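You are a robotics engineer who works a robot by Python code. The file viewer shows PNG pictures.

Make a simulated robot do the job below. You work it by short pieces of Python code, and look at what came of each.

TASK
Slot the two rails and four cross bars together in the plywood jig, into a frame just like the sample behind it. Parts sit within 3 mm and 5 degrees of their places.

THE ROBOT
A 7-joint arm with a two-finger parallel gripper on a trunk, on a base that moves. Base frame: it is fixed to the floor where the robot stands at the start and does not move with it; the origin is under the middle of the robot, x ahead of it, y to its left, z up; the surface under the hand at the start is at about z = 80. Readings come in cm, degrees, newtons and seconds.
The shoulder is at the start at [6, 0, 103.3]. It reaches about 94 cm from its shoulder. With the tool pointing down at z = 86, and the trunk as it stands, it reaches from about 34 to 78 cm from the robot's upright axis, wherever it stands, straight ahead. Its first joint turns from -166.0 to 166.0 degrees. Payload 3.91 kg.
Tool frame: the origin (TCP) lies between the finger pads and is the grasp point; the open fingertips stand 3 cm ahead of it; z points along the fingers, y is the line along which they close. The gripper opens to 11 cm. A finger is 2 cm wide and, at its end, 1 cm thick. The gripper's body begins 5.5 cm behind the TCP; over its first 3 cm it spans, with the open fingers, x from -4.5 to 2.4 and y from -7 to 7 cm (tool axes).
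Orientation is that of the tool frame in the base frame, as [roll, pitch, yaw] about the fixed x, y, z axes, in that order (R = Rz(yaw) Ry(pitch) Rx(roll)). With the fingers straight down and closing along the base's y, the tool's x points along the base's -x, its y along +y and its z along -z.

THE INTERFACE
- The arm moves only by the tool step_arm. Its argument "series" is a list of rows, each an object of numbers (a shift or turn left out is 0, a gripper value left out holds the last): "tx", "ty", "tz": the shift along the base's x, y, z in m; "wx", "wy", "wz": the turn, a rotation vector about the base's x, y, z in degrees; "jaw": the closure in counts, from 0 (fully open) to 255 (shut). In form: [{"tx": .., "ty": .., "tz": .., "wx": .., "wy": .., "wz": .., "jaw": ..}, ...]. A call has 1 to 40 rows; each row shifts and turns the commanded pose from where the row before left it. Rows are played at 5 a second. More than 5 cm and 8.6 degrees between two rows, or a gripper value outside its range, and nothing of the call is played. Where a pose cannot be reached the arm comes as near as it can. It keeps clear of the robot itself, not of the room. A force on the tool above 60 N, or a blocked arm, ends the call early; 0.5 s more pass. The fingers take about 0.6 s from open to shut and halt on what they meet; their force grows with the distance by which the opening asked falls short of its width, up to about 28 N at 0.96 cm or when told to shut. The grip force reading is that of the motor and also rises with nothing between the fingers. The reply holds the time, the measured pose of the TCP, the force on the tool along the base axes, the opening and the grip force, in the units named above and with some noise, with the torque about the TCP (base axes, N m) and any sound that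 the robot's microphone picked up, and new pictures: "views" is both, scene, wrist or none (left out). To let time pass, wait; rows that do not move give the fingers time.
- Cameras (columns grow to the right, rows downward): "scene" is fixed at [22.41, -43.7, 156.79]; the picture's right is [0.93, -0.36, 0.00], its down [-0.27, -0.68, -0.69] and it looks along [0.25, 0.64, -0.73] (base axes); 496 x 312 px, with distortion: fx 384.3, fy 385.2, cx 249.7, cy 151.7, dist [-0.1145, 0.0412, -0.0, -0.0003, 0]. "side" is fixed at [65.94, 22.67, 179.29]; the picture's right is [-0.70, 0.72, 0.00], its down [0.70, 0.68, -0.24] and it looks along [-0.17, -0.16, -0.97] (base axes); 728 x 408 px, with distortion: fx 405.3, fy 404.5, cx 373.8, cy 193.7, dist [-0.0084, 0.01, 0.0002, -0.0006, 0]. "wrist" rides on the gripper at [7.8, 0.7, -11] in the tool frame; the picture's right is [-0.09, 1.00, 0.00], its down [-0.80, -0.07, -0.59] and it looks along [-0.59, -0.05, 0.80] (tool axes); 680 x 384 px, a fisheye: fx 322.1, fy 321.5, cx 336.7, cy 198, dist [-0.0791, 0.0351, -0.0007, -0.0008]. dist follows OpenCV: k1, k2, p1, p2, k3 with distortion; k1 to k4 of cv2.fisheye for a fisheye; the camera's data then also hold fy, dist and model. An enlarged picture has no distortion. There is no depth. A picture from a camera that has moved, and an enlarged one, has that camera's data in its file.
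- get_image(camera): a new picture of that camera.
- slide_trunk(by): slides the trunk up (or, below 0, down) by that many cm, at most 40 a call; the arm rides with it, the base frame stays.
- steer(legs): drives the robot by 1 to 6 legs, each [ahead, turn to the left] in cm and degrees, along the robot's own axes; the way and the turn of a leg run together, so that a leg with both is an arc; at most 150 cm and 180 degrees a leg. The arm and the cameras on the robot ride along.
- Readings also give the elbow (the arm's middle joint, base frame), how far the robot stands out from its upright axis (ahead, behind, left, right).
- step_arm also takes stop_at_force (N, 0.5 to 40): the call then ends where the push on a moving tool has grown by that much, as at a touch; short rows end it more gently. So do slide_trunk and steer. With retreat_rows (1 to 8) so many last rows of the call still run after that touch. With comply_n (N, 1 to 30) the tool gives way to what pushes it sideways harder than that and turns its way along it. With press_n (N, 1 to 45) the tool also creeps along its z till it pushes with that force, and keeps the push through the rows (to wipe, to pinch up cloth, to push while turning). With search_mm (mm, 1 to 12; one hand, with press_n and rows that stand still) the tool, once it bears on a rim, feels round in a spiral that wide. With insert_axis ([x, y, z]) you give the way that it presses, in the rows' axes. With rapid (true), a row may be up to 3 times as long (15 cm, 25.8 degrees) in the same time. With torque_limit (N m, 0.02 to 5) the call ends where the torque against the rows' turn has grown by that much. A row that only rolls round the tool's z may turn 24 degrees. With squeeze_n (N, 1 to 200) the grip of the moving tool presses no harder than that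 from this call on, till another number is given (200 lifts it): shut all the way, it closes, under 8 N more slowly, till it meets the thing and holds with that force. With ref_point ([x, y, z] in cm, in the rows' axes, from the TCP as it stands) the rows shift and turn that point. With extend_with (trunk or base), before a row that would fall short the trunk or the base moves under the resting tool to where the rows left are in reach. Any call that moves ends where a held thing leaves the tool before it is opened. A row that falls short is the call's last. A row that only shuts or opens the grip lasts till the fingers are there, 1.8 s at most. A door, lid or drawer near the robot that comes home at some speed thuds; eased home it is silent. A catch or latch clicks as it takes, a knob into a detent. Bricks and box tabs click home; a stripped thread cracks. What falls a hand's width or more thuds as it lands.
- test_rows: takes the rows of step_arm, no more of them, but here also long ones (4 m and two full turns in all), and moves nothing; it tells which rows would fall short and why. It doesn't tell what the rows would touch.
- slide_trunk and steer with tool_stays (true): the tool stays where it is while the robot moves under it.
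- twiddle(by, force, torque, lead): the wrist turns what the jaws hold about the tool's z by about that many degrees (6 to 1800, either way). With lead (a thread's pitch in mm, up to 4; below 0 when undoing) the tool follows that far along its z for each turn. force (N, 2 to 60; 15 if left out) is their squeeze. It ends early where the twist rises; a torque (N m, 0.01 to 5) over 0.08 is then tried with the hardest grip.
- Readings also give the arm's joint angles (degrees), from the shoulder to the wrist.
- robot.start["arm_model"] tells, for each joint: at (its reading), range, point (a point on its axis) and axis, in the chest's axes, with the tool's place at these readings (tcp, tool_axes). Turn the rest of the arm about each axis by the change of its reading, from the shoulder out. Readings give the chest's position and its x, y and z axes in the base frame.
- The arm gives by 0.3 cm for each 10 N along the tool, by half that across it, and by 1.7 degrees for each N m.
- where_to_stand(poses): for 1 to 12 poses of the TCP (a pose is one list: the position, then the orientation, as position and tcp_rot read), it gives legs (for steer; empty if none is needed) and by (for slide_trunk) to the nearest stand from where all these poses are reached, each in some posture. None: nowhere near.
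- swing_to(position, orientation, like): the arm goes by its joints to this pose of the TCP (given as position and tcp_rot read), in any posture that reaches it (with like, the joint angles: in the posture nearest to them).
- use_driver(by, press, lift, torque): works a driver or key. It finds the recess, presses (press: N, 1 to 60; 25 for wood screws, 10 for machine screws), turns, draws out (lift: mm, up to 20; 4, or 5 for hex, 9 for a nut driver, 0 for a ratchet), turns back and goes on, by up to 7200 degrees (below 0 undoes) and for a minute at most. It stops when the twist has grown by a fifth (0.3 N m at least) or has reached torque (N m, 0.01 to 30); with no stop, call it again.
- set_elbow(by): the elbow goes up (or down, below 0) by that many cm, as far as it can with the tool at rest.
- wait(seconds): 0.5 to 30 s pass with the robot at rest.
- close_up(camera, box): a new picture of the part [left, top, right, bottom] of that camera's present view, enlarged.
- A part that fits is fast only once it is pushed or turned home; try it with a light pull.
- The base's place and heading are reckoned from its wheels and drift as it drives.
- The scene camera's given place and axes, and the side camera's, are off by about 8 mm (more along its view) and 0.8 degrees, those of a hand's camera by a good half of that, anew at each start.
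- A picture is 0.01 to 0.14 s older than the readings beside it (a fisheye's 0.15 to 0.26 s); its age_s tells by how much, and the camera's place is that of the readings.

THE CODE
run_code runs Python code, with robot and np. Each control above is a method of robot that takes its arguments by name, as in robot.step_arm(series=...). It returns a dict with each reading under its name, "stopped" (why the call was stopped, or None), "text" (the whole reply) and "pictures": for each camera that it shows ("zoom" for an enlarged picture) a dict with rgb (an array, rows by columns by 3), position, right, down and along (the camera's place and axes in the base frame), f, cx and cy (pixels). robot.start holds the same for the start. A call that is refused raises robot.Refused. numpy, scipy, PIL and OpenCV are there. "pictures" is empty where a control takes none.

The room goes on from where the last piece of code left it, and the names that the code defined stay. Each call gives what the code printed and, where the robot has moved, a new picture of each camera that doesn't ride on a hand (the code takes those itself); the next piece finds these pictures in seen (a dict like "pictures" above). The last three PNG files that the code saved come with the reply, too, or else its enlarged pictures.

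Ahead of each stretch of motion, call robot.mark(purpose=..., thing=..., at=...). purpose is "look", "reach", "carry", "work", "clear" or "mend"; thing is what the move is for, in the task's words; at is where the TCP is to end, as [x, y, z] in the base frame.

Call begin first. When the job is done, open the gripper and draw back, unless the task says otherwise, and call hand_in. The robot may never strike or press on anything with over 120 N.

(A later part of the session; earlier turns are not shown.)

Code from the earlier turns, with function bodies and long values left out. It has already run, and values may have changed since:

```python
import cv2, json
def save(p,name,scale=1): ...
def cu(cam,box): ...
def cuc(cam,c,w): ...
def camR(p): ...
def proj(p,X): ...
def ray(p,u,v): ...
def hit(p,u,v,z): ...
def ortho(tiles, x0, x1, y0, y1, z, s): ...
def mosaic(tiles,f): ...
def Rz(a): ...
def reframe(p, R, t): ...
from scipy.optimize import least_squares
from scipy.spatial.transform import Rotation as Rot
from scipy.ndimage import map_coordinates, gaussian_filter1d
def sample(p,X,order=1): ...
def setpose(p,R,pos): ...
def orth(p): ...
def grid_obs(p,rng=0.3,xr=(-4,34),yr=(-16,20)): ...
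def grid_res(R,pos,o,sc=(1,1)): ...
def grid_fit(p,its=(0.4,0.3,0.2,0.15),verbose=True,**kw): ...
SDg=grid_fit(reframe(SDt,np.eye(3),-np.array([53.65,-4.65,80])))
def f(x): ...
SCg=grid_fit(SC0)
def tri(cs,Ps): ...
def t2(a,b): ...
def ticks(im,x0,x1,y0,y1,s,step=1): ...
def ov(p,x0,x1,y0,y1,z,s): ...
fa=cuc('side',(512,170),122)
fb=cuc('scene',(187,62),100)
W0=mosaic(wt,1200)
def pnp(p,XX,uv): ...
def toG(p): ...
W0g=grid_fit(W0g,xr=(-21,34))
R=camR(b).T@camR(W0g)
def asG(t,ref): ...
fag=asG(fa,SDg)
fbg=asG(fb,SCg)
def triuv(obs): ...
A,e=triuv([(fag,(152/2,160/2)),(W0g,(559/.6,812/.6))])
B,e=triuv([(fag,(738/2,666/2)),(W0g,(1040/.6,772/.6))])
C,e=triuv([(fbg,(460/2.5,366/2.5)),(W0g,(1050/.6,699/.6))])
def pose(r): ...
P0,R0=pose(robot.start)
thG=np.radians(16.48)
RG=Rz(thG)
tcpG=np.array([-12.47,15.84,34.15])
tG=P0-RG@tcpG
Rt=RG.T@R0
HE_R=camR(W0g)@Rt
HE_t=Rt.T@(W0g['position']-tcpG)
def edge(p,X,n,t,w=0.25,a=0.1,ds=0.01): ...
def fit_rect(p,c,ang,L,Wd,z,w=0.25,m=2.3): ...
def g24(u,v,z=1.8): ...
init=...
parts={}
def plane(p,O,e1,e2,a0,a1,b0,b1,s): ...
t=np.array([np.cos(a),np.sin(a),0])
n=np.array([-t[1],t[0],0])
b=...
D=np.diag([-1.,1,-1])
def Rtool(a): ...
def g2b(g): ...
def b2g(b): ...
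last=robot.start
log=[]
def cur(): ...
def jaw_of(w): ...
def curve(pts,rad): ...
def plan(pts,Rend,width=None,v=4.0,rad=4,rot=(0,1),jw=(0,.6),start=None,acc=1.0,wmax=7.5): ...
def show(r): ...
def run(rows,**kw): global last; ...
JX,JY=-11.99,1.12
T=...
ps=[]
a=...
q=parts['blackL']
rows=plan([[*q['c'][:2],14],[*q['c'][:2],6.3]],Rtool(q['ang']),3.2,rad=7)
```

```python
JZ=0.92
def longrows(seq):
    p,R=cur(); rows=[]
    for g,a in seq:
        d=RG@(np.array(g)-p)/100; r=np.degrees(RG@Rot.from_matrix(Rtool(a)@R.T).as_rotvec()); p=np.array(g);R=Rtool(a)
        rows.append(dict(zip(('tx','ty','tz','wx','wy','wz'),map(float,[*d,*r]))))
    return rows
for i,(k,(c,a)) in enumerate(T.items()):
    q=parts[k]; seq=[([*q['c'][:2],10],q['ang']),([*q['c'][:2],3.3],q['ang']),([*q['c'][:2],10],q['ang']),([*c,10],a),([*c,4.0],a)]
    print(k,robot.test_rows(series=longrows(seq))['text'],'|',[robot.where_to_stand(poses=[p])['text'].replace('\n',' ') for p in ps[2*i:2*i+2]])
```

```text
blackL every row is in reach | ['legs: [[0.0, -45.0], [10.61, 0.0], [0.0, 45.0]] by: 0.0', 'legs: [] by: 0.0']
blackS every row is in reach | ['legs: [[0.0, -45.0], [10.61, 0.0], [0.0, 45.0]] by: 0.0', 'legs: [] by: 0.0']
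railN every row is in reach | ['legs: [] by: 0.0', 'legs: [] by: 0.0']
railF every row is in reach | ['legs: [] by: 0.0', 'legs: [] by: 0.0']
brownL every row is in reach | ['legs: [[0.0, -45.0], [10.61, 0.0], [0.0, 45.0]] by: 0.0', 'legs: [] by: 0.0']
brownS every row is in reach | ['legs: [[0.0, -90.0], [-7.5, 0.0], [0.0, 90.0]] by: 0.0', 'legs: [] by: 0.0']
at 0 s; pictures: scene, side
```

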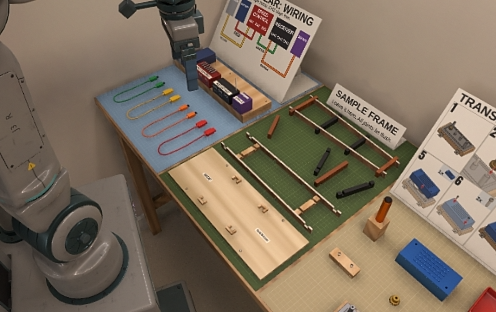

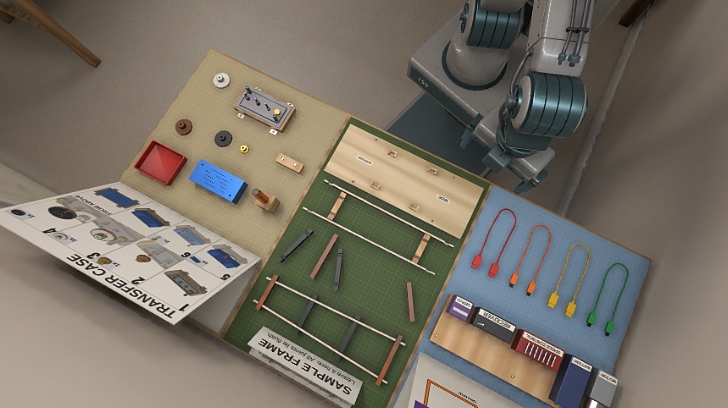

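```python
def mark(p,thing,g): robot.mark(purpose=p,thing=thing,at=[float(x) for x in g2b(g).round(2)])
q=parts['blackL']; mark('reach','long black cross bar',[*q['c'][:2],3.4])
r=run(plan([[*q['c'][:2],14],[*q['c'][:2],6.3]],Rtool(q['ang']),3.2,rad=7)); print(r['text'])
def wrist(cxs=(190,300,410,510),cys=(45,115,185),w=150,f=1300):
    return mosaic([cuc('wrist',(cx,cy),w) for cy in cys for cx in cxs],f)
def wpred(W,pr=None):
    p,R=pr or cur(); return setpose(W,HE_R@R.T,p+R@HE_t)
def tcp_from(Wg):
    R=camR(Wg).T@HE_R; return Wg['position']-R@HE_t,R
def pp(name,pr): print(name,pr[0].round(3),Rot.from_matrix(pr[1]@D).as_euler('xyz',degrees=True).round(2))
W1=wrist(); W1g=grid_fit(wpred(W1)); pp('vis',tcp_from(W1g)); pp('kin',cur())
cal=[(W0g,robot.start),(W1g,last)]
save(W1,'a.png',.5)
```

```text
t 3.9 G [ 14.836 -14.638   6.3  ] [ -0.2   -0.2  -18.08] F [0.2 0.  0.1] M [-0.   -0.01  0.04] w 3.17 0.0 None [-0.11, 0.14, 0.1] [0.02, -0.13, 103.26]
time_s: 3.9
position: [69.95, -0.05, 86.4]
tcp_rot: [-179.8, 0.2, 178.4]
contact_force: [0.2, 0.1, 0.1]
moment: [0.0, -0.01, 0.04]
gripper_width: 3.17
grip_force: 0.0
joint angles: [-5.0, 53.4, -9.0, 70.4, 8.5, 56.6, -3.5]
elbow: [38.63, 2.16, 122.85]
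joints allow a turn about the tool's z of: [200.0, -200.0]
trunk travel left (down, up): [-47.8, 13.2]
robot x, y, heading: [-0.11, 0.14, 0.1]
stands out: [74.6, 25.0, 25.8, 25.8]
chest position: [0.02, -0.13, 103.26]
chest axes: [[1.0, 0.0, -0.0001], [0.0, 1.0, -0.0001], [0.0001, 0.0001, 1.0]]
501 mad 0.0085 [  7.4  -11.87  17.69]
vis [ 14.813 -14.532   6.331] [ -0.17  -0.14 -18.04]
kin [ 14.836 -14.638   6.3  ] [ -0.2   -0.2  -18.08]
at 4 s; pictures: scene, side, a.png
```

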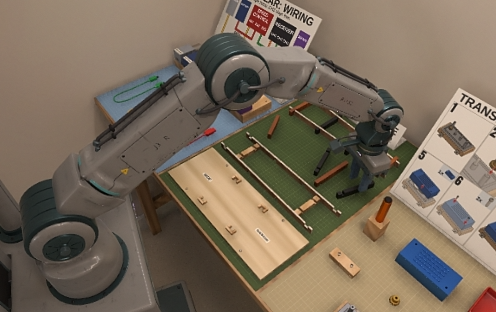

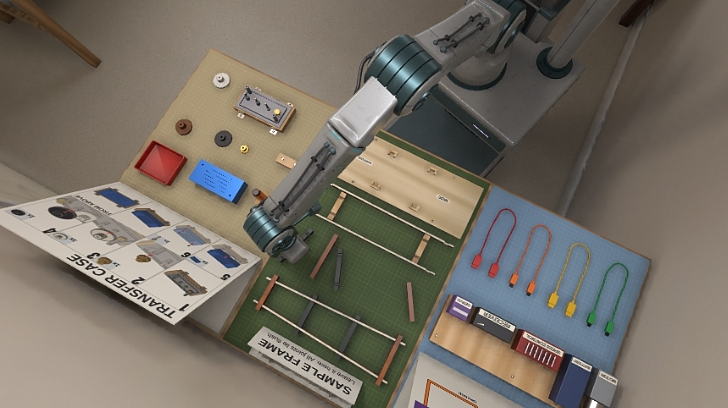

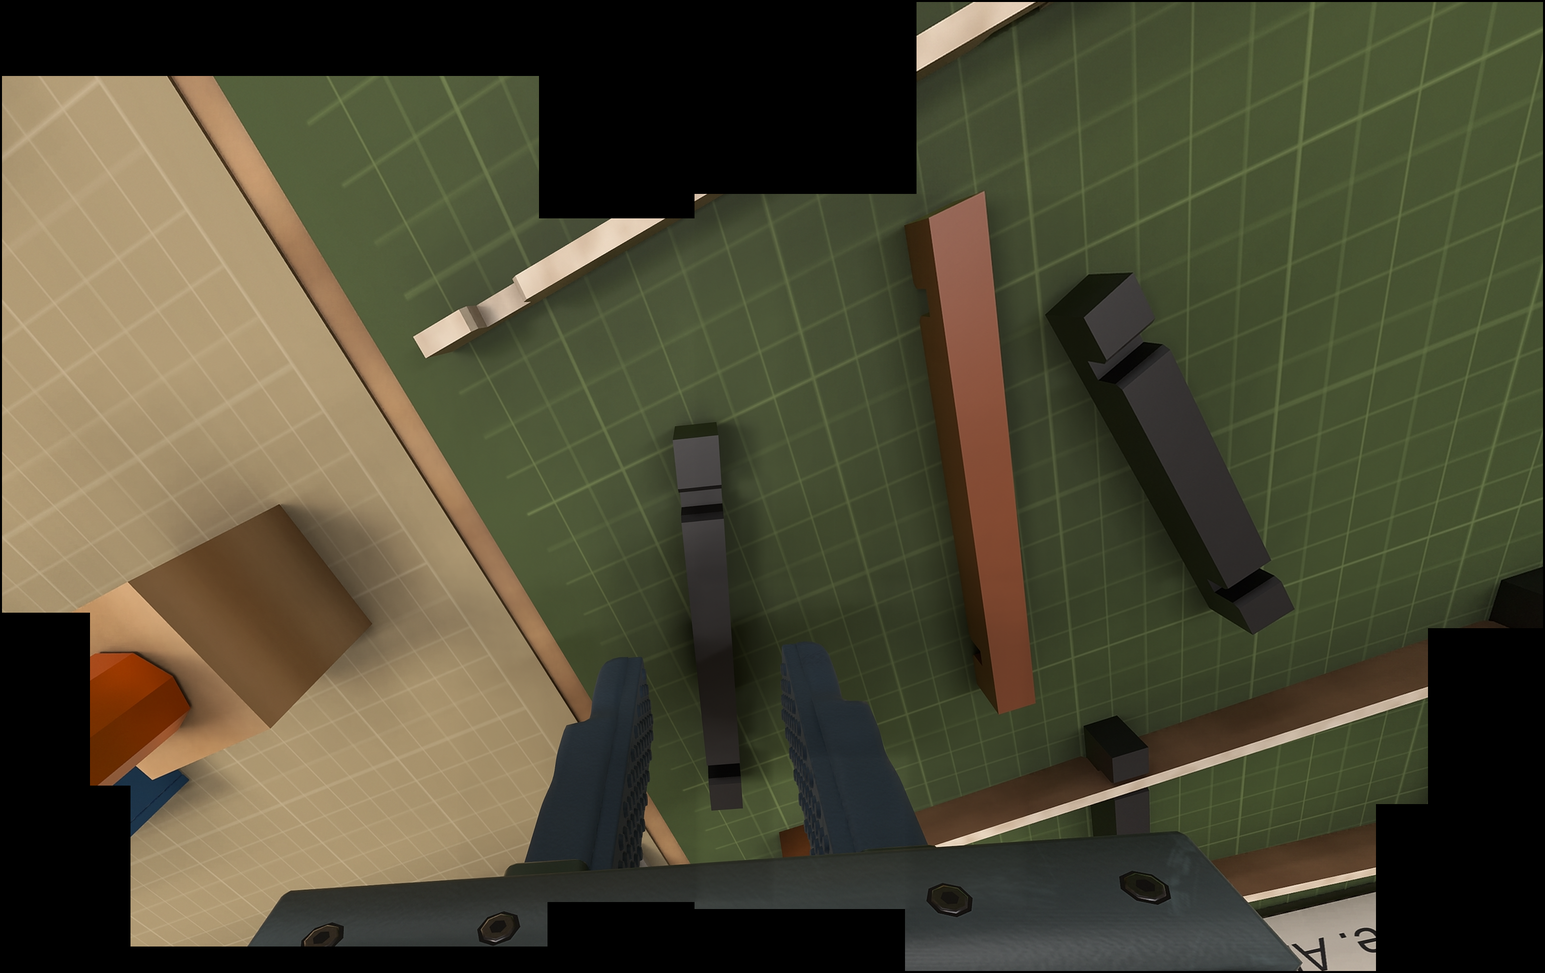

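```python
rows=plan([[*q['c'][:2],3.4]],Rtool(q['ang']),start=tcp_from(W1g))+[{},{'jaw':255}]
rows[-2]={'tz':0.0}
r=run(rows)
W2=wrist(); W2g=grid_fit(wpred(W2)); pp('vis',tcp_from(W2g)); pp('kin',cur()); cal.append((W2g,last))
save(W2,'a.png',.5)
def fixed(cam,g,w):
    ref={'side':SDg,'scene':SCg}[cam]; Y=camR(ref)@(np.array(g,float)-ref['position'])
    K,dist={'side':([405.3,404.5,373.8,193.7],[-0.0084,0.01]),'scene':([384.3,385.2,249.7,151.7],[-0.1145,0.0412])}[cam]
    x=Y[:2]/Y[2]; r2=x@x; x=x*(1+dist[0]*r2+dist[1]*r2*r2)
    return asG(cuc(cam,(K[0]*x[0]+K[2],K[1]*x[1]+K[3]),w),ref)
save(fixed('scene',[*q['c'][:2],2],83),'b.png',2.5)
print(fit_rect(W2g,q['c'],q['ang'],q['L'],1,1.8))
```

```text
t 5.7 G [ 15.041 -14.72    3.23 ] [ -0.1    0.4  -17.88] F [-0.2  0.1  0.4] M [-0.01  0.    0.01] w 0.89 27.8 None [-0.11, 0.14, 0.1] [0.02, -0.13, 103.25]
359 mad 0.0082 [  7.61 -12.    14.78]
vis [ 14.949 -14.609   3.355] [ -0.03   0.34 -18.02]
kin [ 15.041 -14.72    3.23 ] [ -0.1    0.4  -17.88]
{'c': array([ 14.86 , -14.628,   1.8  ]), 'ang': np.float64(-18.26), 'L': np.float64(10.693), 'W': np.float64(1.005)}
at 6 s; pictures: scene, side, a.png, b.png
```

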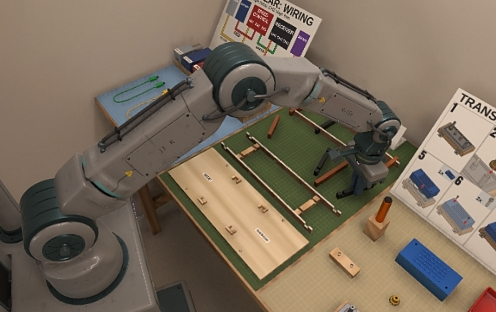

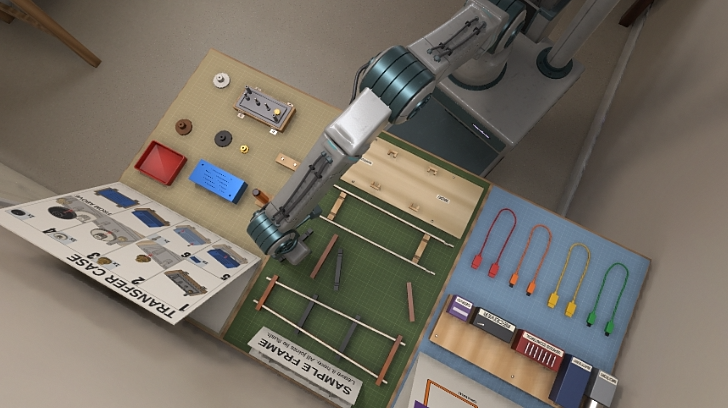

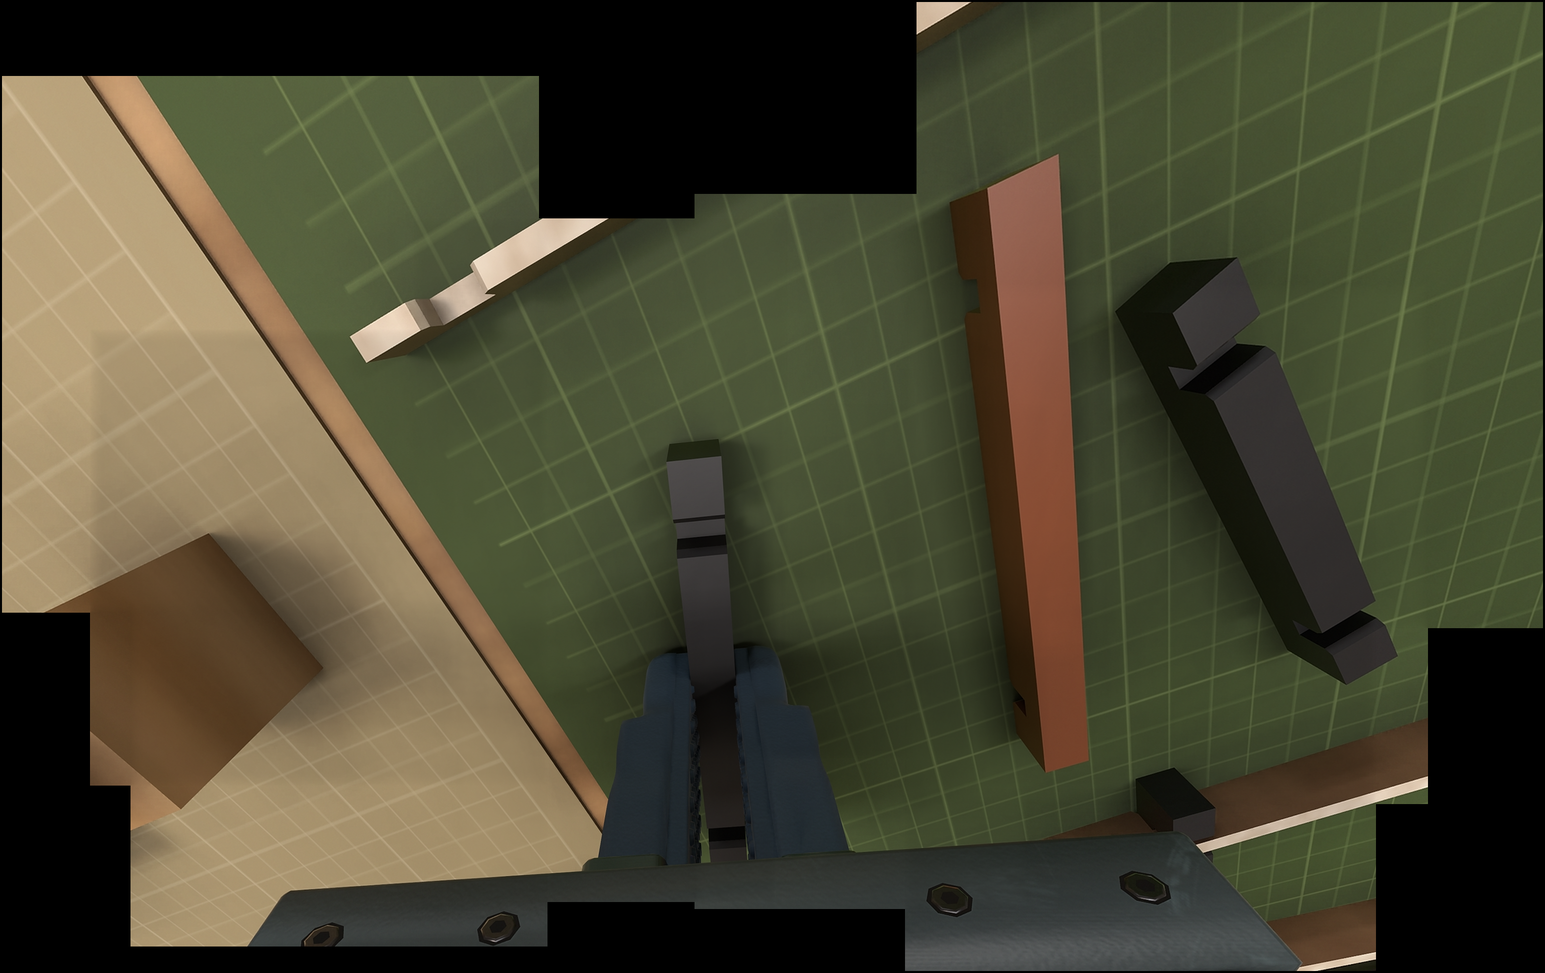

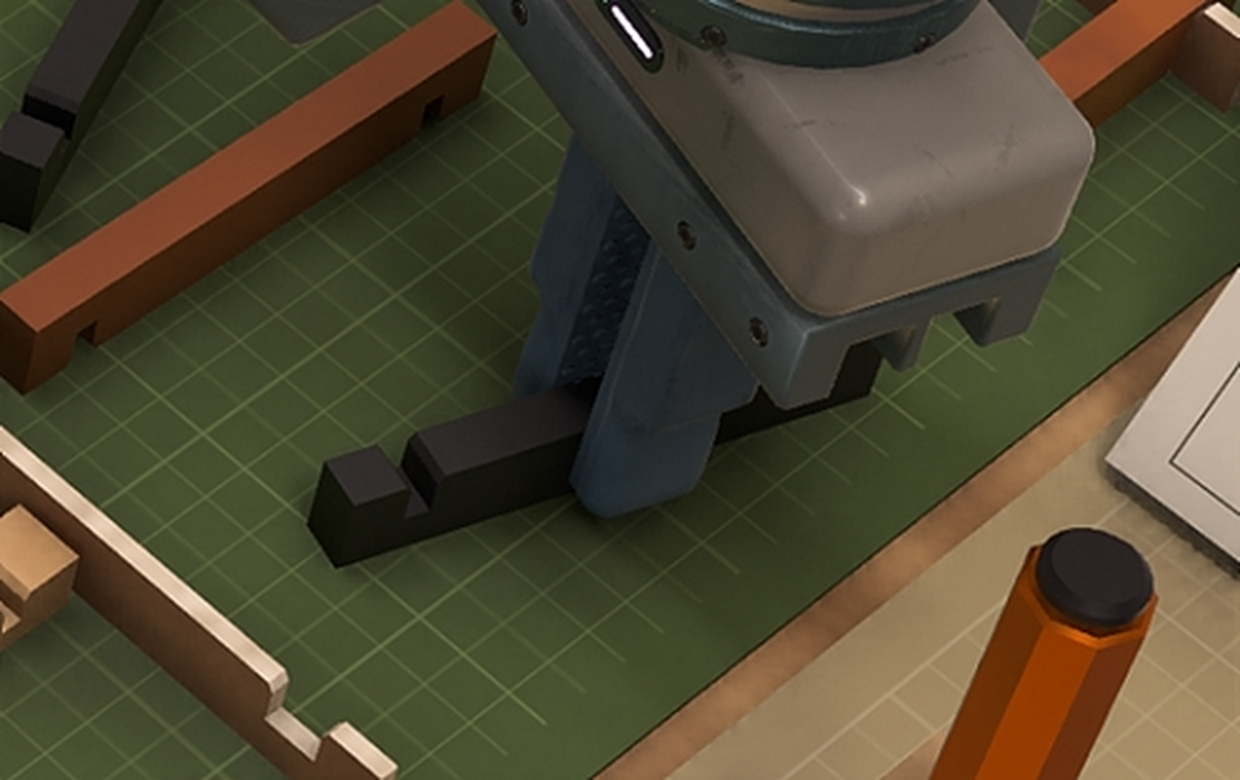

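```python
JX=-11.98; PZ=1.62
def inhand(pr,c,ang):
    p,R=pr; return R.T@(np.array([c[0],c[1],0.])-p),R.T@Rz(np.radians(ang))   # part frame: origin at bottom centre, x along
def tool_for(ih,c,z,ang):
    R=Rz(np.radians(ang))@ih[1].T; return np.array([c[0],c[1],z])-R@ih[0],R
def part_of(pr,ih): return pr[0]+pr[1]@ih[0],pr[1]@ih[1]
def ppart(name,pr): print(name,pr[0].round(3),Rot.from_matrix(pr[1]).as_euler('xyz',degrees=True).round(2))
v=tcp_from(W2g); IH=inhand(v,(14.865,-14.628),-18.26); print(IH)
p,R=tool_for(IH,(JX,6.62),2.0,0)
mark('carry','long black cross bar',tool_for(IH,(JX,6.62),JZ,0)[0])
rows=plan([[*v[0][:2],9.0],[*p[:2],9.0],p],R,start=v,rad=3,rot=(.1,.9))+[{'tz':0.0}]
r=run(rows)
W3=wrist(cys=(30,100,170)); save(W3,'a.png',.5)
save(fixed('scene',[JX,6.62,2],83),'b.png',2.5); save(fixed('side',[JX,6.62,2],122),'c.png',2)
```

```text
(array([ 0.05428514, -0.04271011,  3.35526354]), array([[-9.99974097e-01, -4.13346784e-03,  5.89237132e-03],
       [-4.13628941e-03,  9.99991337e-01, -4.66745218e-04],
       [-5.89039099e-03, -4.91105681e-04, -9.99982531e-01]]))
t 9.0 G [-11.765   6.59    5.25 ] [0.3  0.4  0.22] F [-0.1 -0.1  0.2] M [ 0.01  0.03 -0.01] w 0.89 28.4 None [-0.11, 0.14, 0.1] [0.03, -0.12, 103.29]
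Traceback (most recent call last):
  File "code14", line 13, in <module>
    W3=wrist(cys=(30,100,170)); save(W3,'a.png',.5)
  File "code12", line 5, in wrist
    return mosaic([cuc('wrist',(cx,cy),w) for cy in cys for cx in cxs],f)
                   ~~~^^^^^^^^^^^^^^^^^^^
  File "code2", line 5, in cuc
    return cu(cam,[c[0]-w/2,c[1]-w*asp/2,c[0]+w/2,c[1]+w*asp/2])
  File "code2", line 2, in cu
    return robot.close_up(camera=cam,box=list(box))['pictures']['zoom']
           ~~~~~~~~~~~~~~^^^^^^^^^^^^^^^^^^^^^^^^^^
Refused: -12.352941176470587 is not a number from 0 to 384
at 9 s; pictures: scene, side
```

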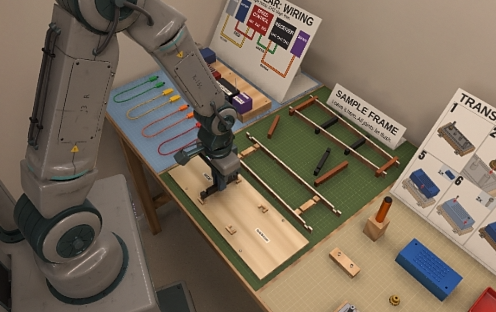

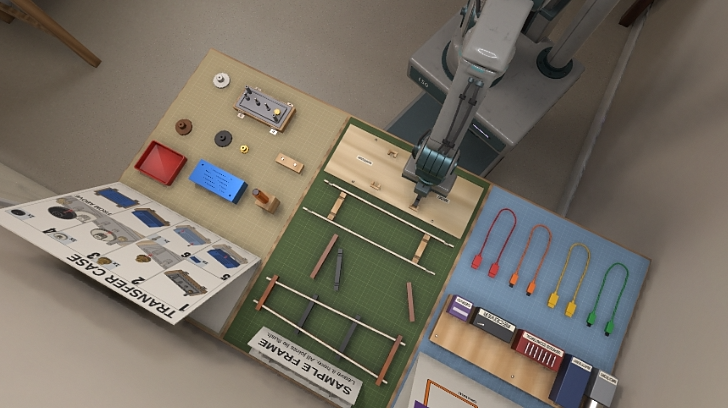

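```python
W3=wrist(); 
save(fixed('scene',[JX,6.62,2],83),'b.png',2.5); save(fixed('side',[JX,6.62,2],122),'c.png',2)
segs=[]
def rect(x0,x1,y0,y1,z): 
    c=[np.array(p,float) for p in((x0,y0,z),(x1,y0,z),(x1,y1,z),(x0,y1,z))]; return [(c[i],c[(i+1)%4]) for i in range(4)]
for yc,h in((6.62,5.39),(-4.38,4.895)):
    for s in(1,-1):
        segs+=rect(JX+s*(h+.12),JX+s*(h+.6),yc-1.14,yc+1.14,PZ)[:3]
        for u in(1,-1):
            e=rect(JX+s*(h-.8),JX+s*h,yc+u*1.14,yc+u*.66,PZ); segs+=[e[0],e[3]]
def refine_rect(x0,x1,y0,y1,z):
    ex,ey=np.eye(3)[:2]; o=[]
    for p in(SDg,SCg):
        xs=np.linspace(x0+.15,x1-.15,9); ys=np.linspace(y0+.15,y1-.15,9)
        o.append([x+np.median([edge(p,np.array([x,y,z]),ex,ey,.08)[0] for y in ys]) for x in(x0,x1)]+[y+np.median([edge(p,np.array([x,y,z]),ey,ex,.08)[0] for x in xs]) for y in(y0,y1)])
    print(np.round(o,3)); return np.array(o)
labs=[]
for (a,b) in(((195,1146),(278,1171)),((716,1146),(823,1171))):
    A=g24(*a,JZ);B=g24(*b,JZ); o=refine_rect(B[0],A[0],B[1],A[1],JZ).mean(0); segs+=rect(*o,JZ)
o=refine_rect(-19.15,-4.81,-17.86,20.1,JZ)
o2=refine_rect(-21.0,41,-19,21.2,0)
def overlay(p,ss,col=(0,255,255),im=None):
    im=p['rgb'].copy() if im is None else im
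    for a,b in ss:
        X=np.linspace(a,b,max(2,int(np.linalg.norm(a-b)*8))); X=X[(X-p['position'])@p['along']>1]
        for u in proj(p,X):
            if abs(u).max()<1e4: cv2.circle(im,(int(round(u[0])),int(round(u[1]))),1,col,-1)
    return im
save(overlay(wpred(W3),segs),'a.png',.5)
```

```text
[[-12.476 -11.483  10.421  13.819]
 [-12.483 -11.481  10.422  13.827]]
[[-12.479 -11.476 -12.076  -7.676]
 [-12.473 -11.471 -12.089  -7.684]]
[[-19.142  -4.783 -17.852  20.093]
 [-19.18   -4.819 -17.894  20.062]]
[[-20.973  40.991 -18.979  21.224]
 [-20.988  41.    -19.032  21.219]]
at 9 s; pictures: b.png, c.png, a.png
```

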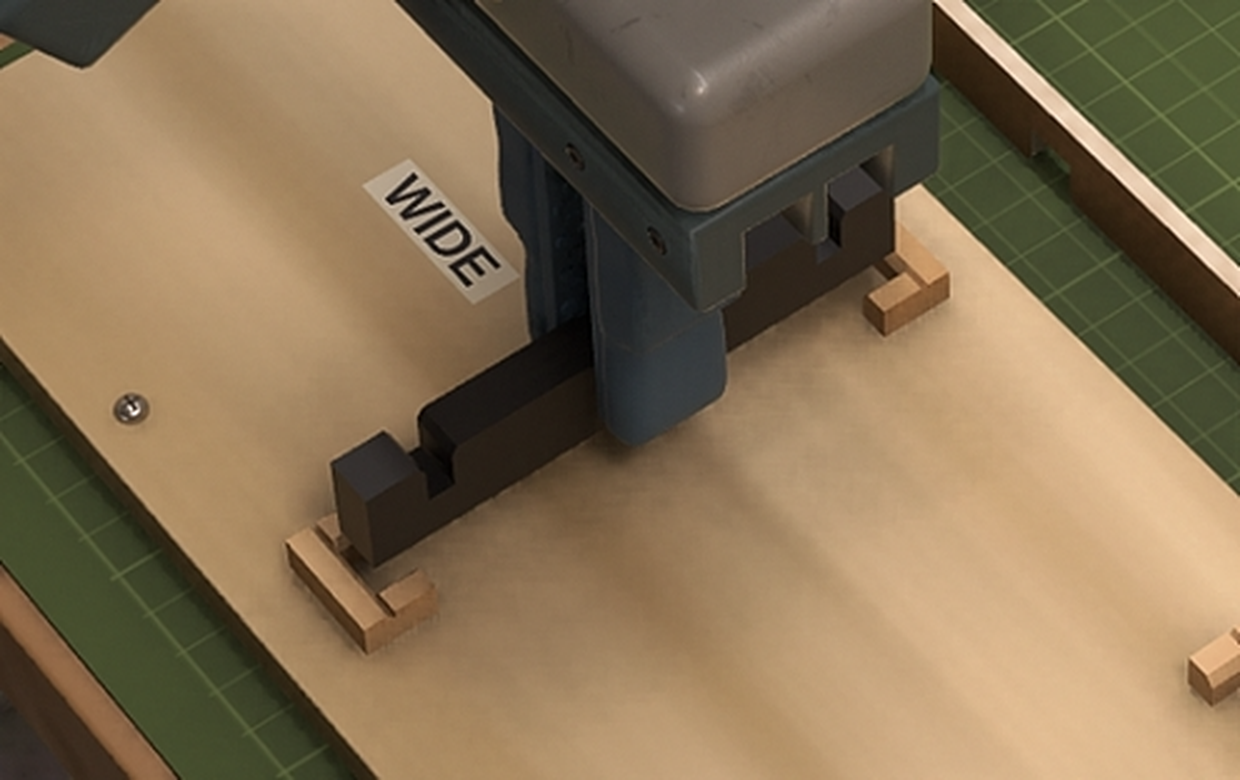

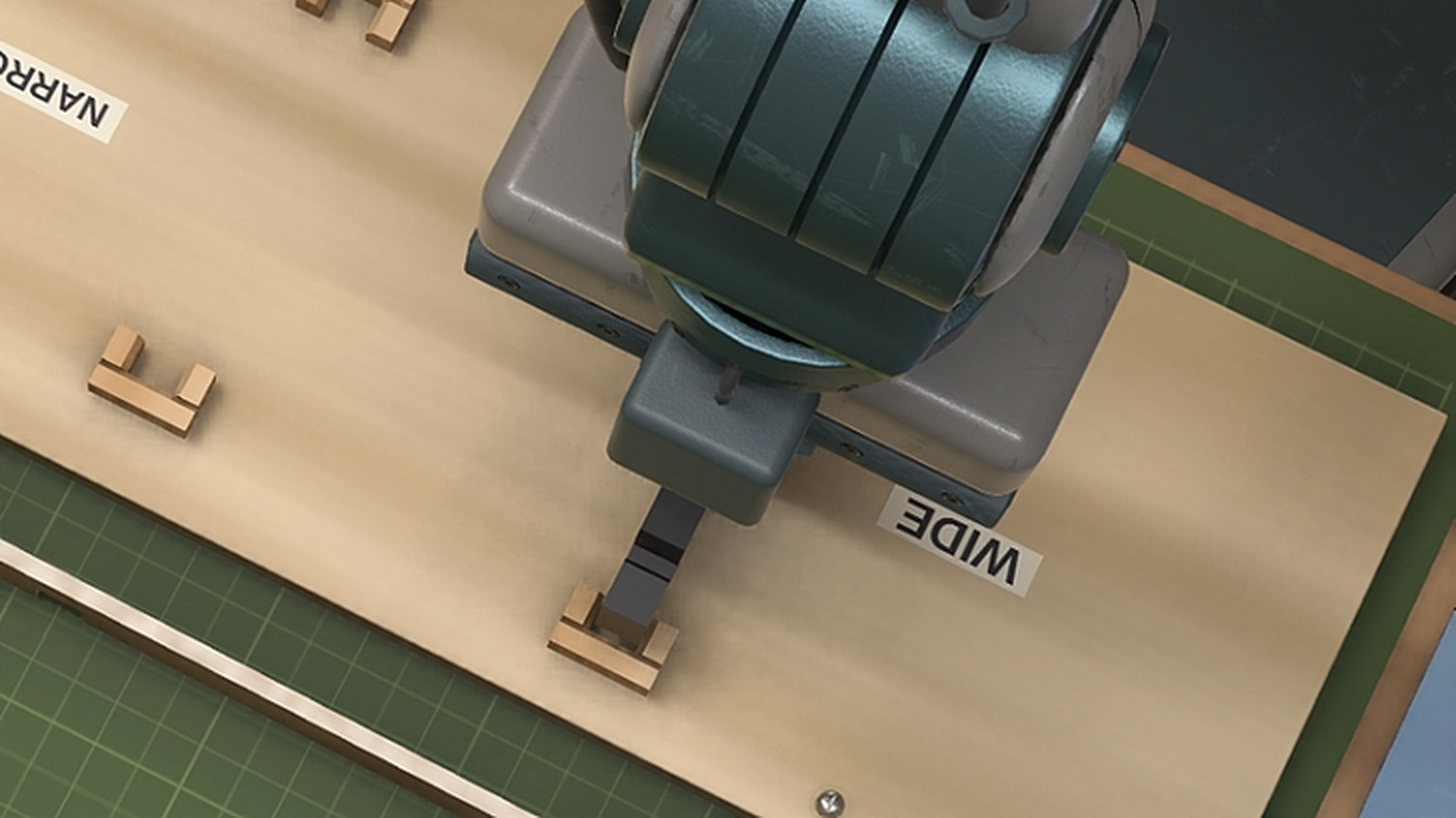

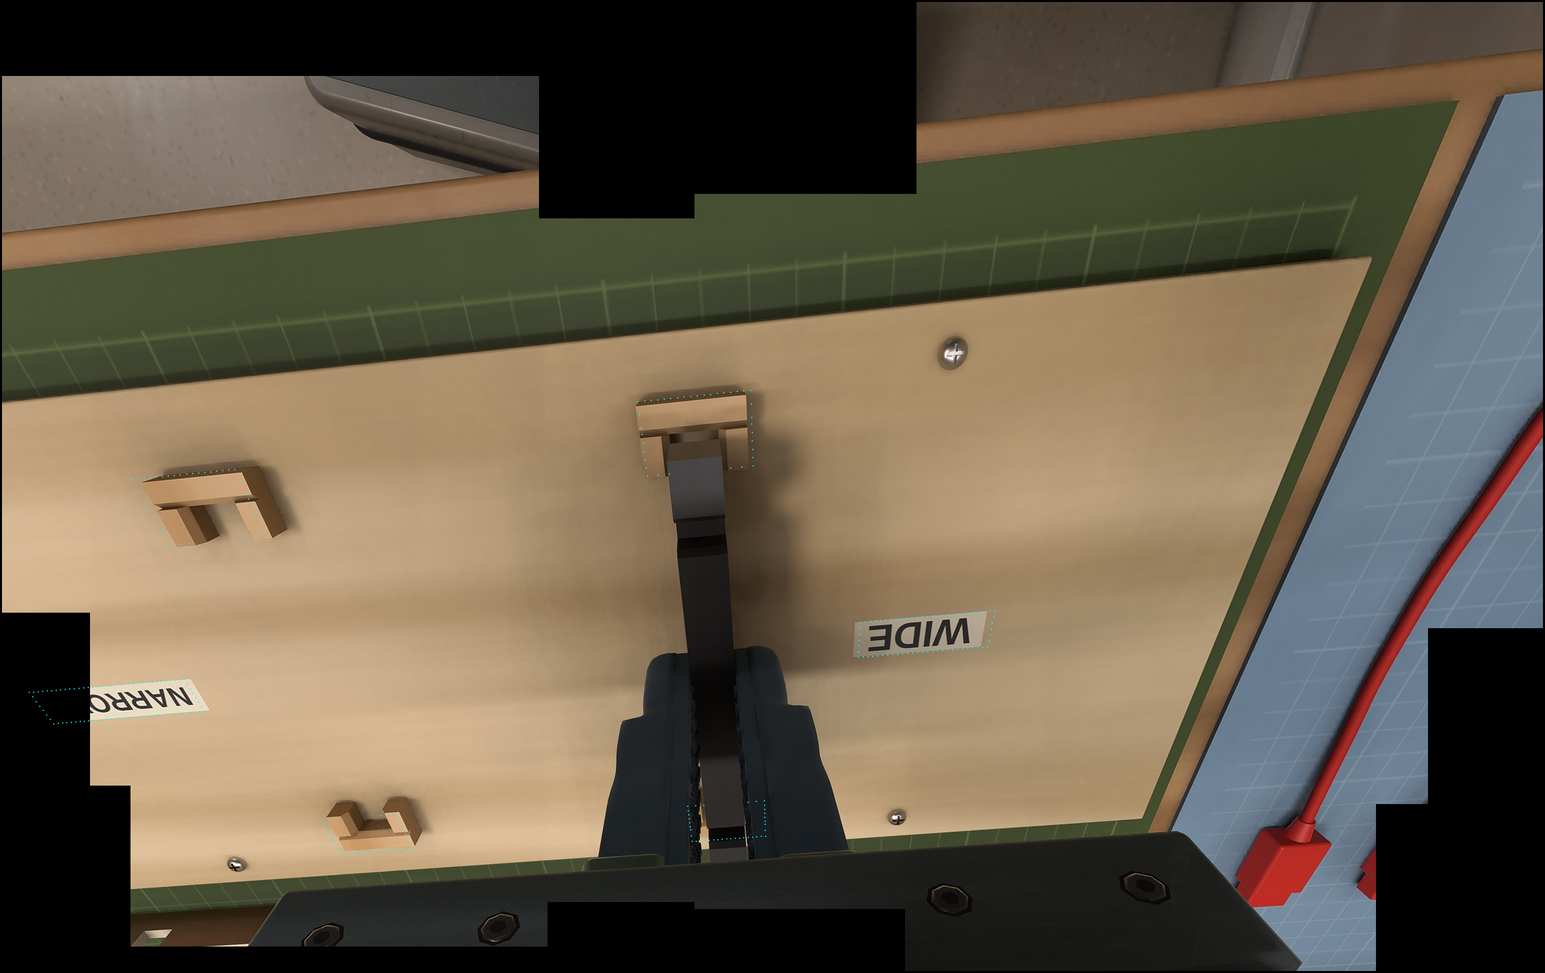

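```python
pock=segs[:-8]; labels=rect(-12.48,-11.48,10.42,13.82,JZ)+rect(-12.48,-11.48,-12.08,-7.68,JZ); outl=rect(-19.16,-4.80,-17.87,20.10,JZ)
def occl(c,X,boxes):
    m=np.zeros(len(X),bool)
    for (p,R,lo,hi) in boxes:
        o=R.T@(c-p); d=(X-c)@R; d=np.where(abs(d)<1e-9,1e-9,d); t1=(np.array(lo)-o)/d; t2=(np.array(hi)-o)/d
        tn=np.minimum(t1,t2).max(1); tf=np.maximum(t1,t2).min(1); m|=(tn<tf)&(tf>0)&(tn<1-0.03/np.linalg.norm(d,axis=1))
    return m
def handboxes(pr,w):
    p,R=pr; return [(p,R,(-1.25,w/2,-6),(1.25,w/2+1.9,3.1)),(p,R,(-1.25,-w/2-1.9,-6),(1.25,-w/2,3.1)),(p,R,(-4.5,-6.5,-20),(2.5,6.5,-5.3))]
def seg_obs(p,ss,w,boxes=(),step=0.2,thr=1.0):
    Xs=[];Ts=[]
    for a,b in ss:
        L=np.linalg.norm(b-a); n=int(np.clip(L/step,2,25)); t=(b-a)/L
        for s in np.linspace(min(.12,L*.3),L-min(.12,L*.3),n): Xs.append(a+s*t);Ts.append(t)
    X=np.array(Xs);Tt=np.array(Ts); z=(X-p['position'])@p['along']; k=(z>1)&~occl(p['position'],X,boxes); X=X[k];Tt=Tt[k];z=z[k]
    uv=proj(p,X); tt=proj(p,X+.06*Tt)-uv; nn=tt[:,::-1]*[1,-1]/np.linalg.norm(tt,axis=1)[:,None]; out=[]; img=p['rgb']; H,Wd=img.shape[:2]
    for i in range(len(X)):
        wp=max(w*p['f']/z[i],2); s=np.arange(-wp-4,wp+4.01,.5); Q=(uv[i]+s[:,None,None]*nn[i]+np.linspace(-1,1,7)[None,:,None]*tt[i]).astype(np.float32)
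        if Q.min()<1 or Q[...,0].max()>Wd-2 or Q[...,1].max()>H-2: continue
        S=cv2.remap(img,Q[...,0],Q[...,1],cv2.INTER_LINEAR).astype(float)
        if (S.sum(2)==0).any(): continue
        g=np.linalg.norm(gaussian_filter1d(S.mean(1),2,axis=0,order=1),axis=1)*2; j=np.where(abs(s)<=wp,g,0).argmax()
        if g[j]<thr or g[j]<g[j-1] or g[j]<g[j+1]: continue
        d=s[j]+.25*(g[j-1]-g[j+1])/(g[j-1]-2*g[j]+g[j+1]-1e-9); out.append([*X[i],*(uv[i]+d*nn[i]),*nn[i],z[i]/p['f']])
    return np.array(out).reshape(-1,8)
def seg_res(p,o,X=None): return ((proj(p,o[:,:3] if X is None else X)-o[:,3:5])*o[:,5:7]).sum(1)*o[:,7]
def jig_fit(p,boxes):
    p=orth(p)
    for ss,w,gr in((labels+outl,.3,.35),(labels+outl,.15,.25),(labels+outl+pock,.06,.15),(labels+outl+pock,.04,.1)):
        o=seg_obs(p,ss,w,boxes,thr=2.5); og=grid_obs(p,gr,xr=(-21,20)).reshape(-1,4); R0=camR(p);p0=p['position']
        def f(x):
            R=R0@Rot.from_rotvec(x[:3]).as_matrix(); return np.r_[seg_res(setpose(p,R,p0+x[3:]),o),grid_res(R,p0+x[3:],og)]
        s=least_squares(f,np.zeros(6),loss='cauchy',f_scale=w/4,x_scale=[.05]*3+[1]*3); p=setpose(p,R0@Rot.from_rotvec(s.x[:3]).as_matrix(),p0+s.x[3:])
    print('jigfit',len(o),len(og),np.median(abs(s.fun)).round(4)); return p
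def partbox(pr,L,Wd,m=0.1): return (pr[0],pr[1],(-L/2-m,-Wd/2-m,-m),(L/2+m,Wd/2+m,1.8+m))
W3g=jig_fit(wpred(W3),handboxes(cur(),1)+[partbox(part_of(cur(),IH),10.7,1)])
v=tcp_from(W3g); pp('vis',v); pp('kin',cur()); ppart('part',part_of(v,IH)); cal.append((W3g,last))
def boxsegs(pr,L,Wd):
    ss=rect(-L/2,L/2,-Wd/2,Wd/2,0)+rect(-L/2,L/2,-Wd/2,Wd/2,1.8)+[(np.array([a*L/2,b*Wd/2,0]),np.array([a*L/2,b*Wd/2,1.8])) for a in(1,-1) for b in(1,-1)]
    return [(pr[0]+pr[1]@a,pr[0]+pr[1]@b) for a,b in ss]
bs=boxsegs(part_of(v,IH),10.7,1)
save(overlay(W3g,pock+labels+outl+bs)[600:1800,200:2100],'a.png',.8)
def up(p,k):
    q=dict(p); q['rgb']=cv2.resize(p['rgb'],None,fx=k,fy=k,interpolation=cv2.INTER_CUBIC); q['f']=p['f']*k; q['cx']=(p['cx']+.5)*k-.5; q['cy']=(p['cy']+.5)*k-.5; return q
save(overlay(up(fixed('scene',[JX,6.62,2],83),3),bs+pock),'b.png')
```

```text
jigfit 187 39 0.0037
vis [-11.873   6.648   5.544] [0.39 0.35 0.16]
kin [-11.765   6.59    5.25 ] [0.3  0.4  0.22]
part [-11.948   6.628   2.189] [ 0.42  0.02 -0.08]
at 9 s; pictures: a.png, b.png
```

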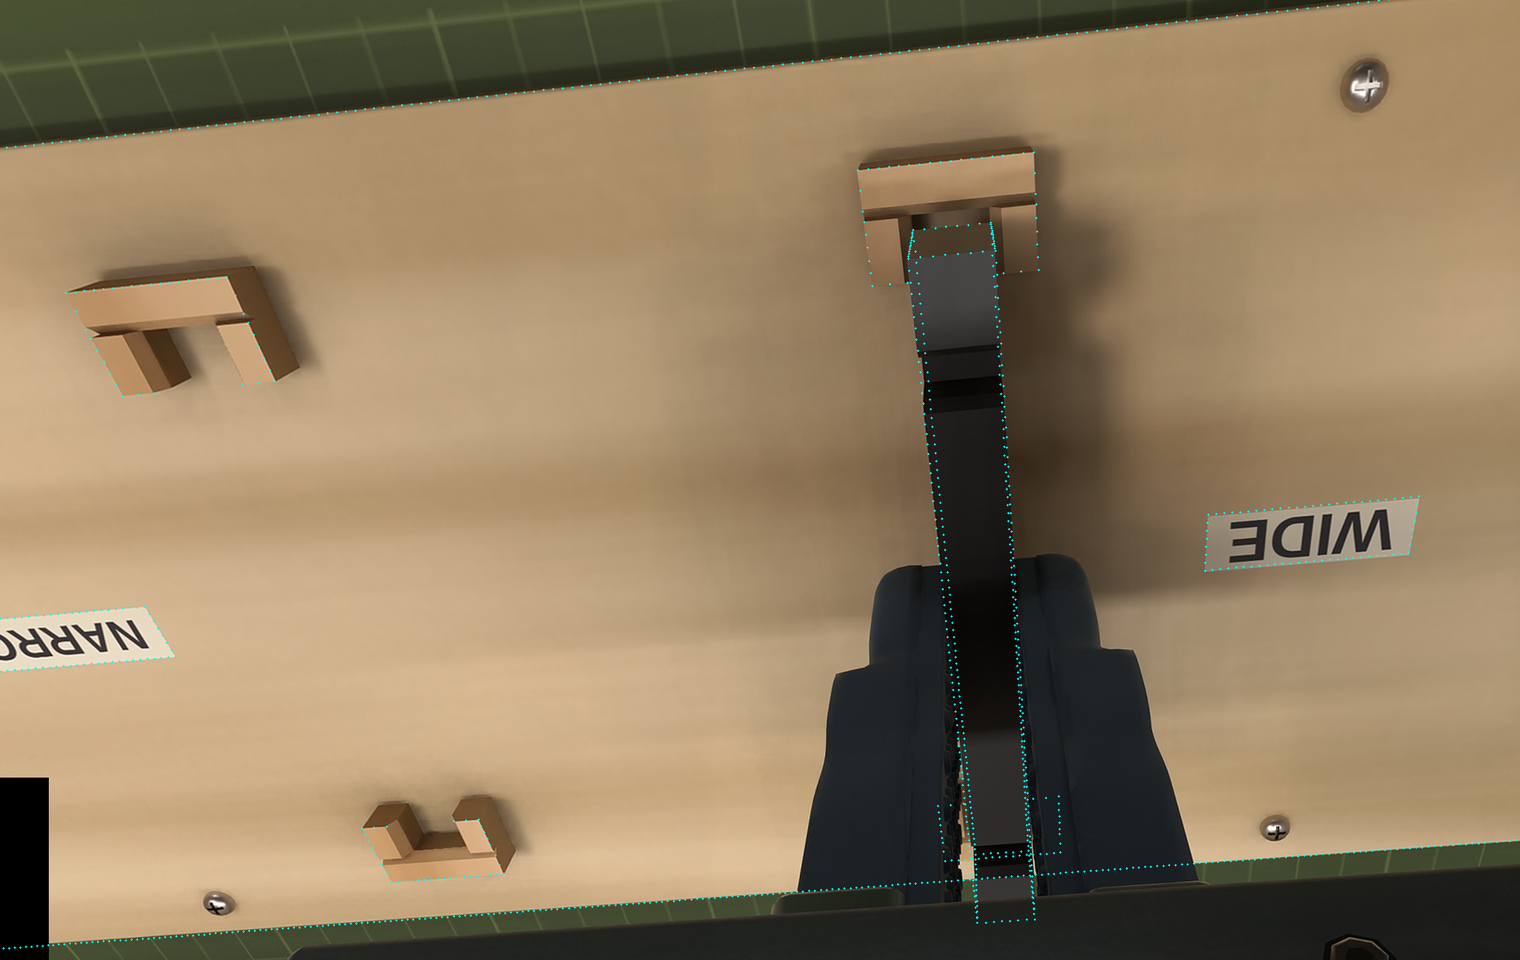

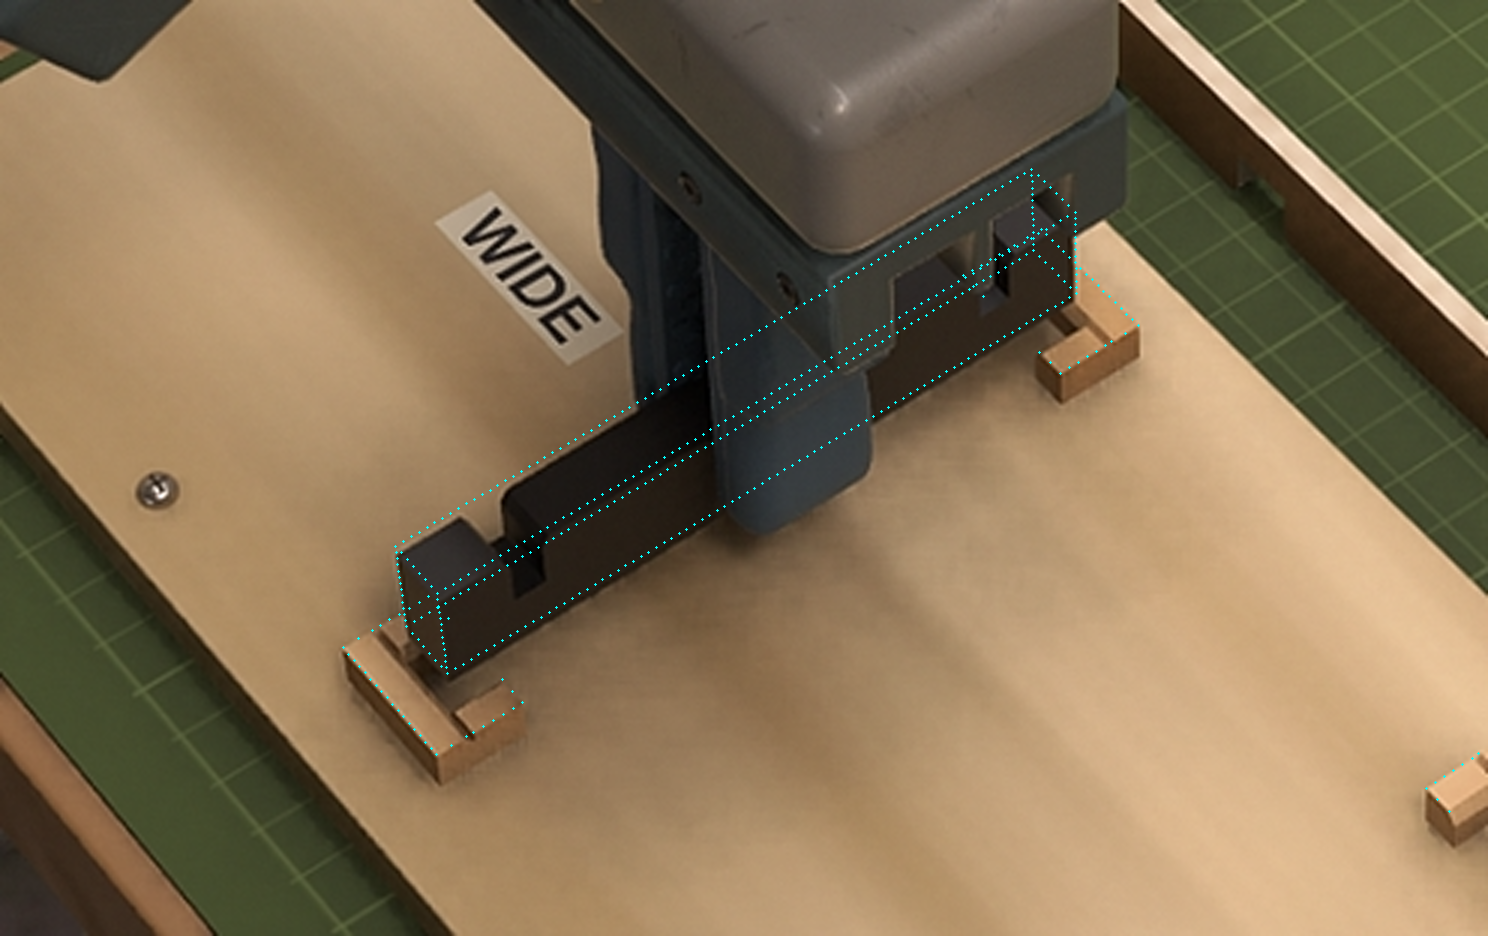

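```python
def lower(v,ih,c,ang,z=JZ-0.12,g=0.6,step=0.3,F=5,**kw):
    p,R=tool_for(ih,c,z,ang); R=Rot.from_rotvec(g*Rot.from_matrix(R@v[1].T).as_rotvec()).as_matrix()@v[1]; p=np.array([*c,z])-R@ih[0]
    d=p-v[0]; rv=np.degrees(RG@Rot.from_matrix(R@v[1].T).as_rotvec()); dz=-d[2]
    tail=[.15,.1,.1]; n=max(1,int(np.ceil((dz-sum(tail)-.15)/step))); zs=[.15]+[(dz-sum(tail)-.15)/n]*n+tail
    rows=[{'tz':-s/100} for s in zs]; h=RG@(d*[1,1,0])/100; rows[0].update(tx=h[0],ty=h[1],wx=rv[0],wy=rv[1],wz=rv[2])
    return run([{k:float(x) for k,x in r.items()} for r in rows],stop_at_force=F,**kw)
placed=[]
def look(ih=None,L=10,Wd=1):
    global Wg
    bx=handboxes(cur(),last['gripper_width'])+placed+([partbox(part_of(cur(),ih),L,Wd)] if ih else [])
    Wg=jig_fit(wpred(wrist(),(cur()[0]+[-.1,.06,.25],cur()[1])),bx); v=tcp_from(Wg); pp('vis',v); pp('kin',cur()); cal.append((dict(Wg,rgb=None),last))
    if ih: ppart('part',part_of(v,ih))
    return v
r=lower(v,IH,(JX,6.62),0)
v=look(IH,10.7,1); bs=boxsegs((np.array([JX,6.62,JZ]),np.eye(3)),10.7,1)
save(overlay(Wg,bs)[600:1800,800:2100],'a.png',.8); save(overlay(up(fixed('scene',[JX,6.62,2],83),3),bs),'b.png')
```

```text
t 11.1 G [-11.782   6.637   4.18 ] [-0.1   0.1   0.12] F [-0.6 -0.5  0.5] M [0.02 0.06 0.  ] w 0.89 27.8 stopped in row 7: the force on the tool changed by as much as was asked; the commanded pose now lies on the row's line, as far along as the tool got [-0.11, 0.14, 0.1] [0.02, -0.13, 103.29]
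jigfit 174 37 0.0049
vis [-11.888   6.665   4.299] [0.08 0.07 0.16]
kin [-11.782   6.637   4.18 ] [-0.1   0.1   0.12]
part [-11.946   6.626   0.944] [ 0.1  -0.27 -0.08]
at 11 s; pictures: scene, side, a.png, b.png
```

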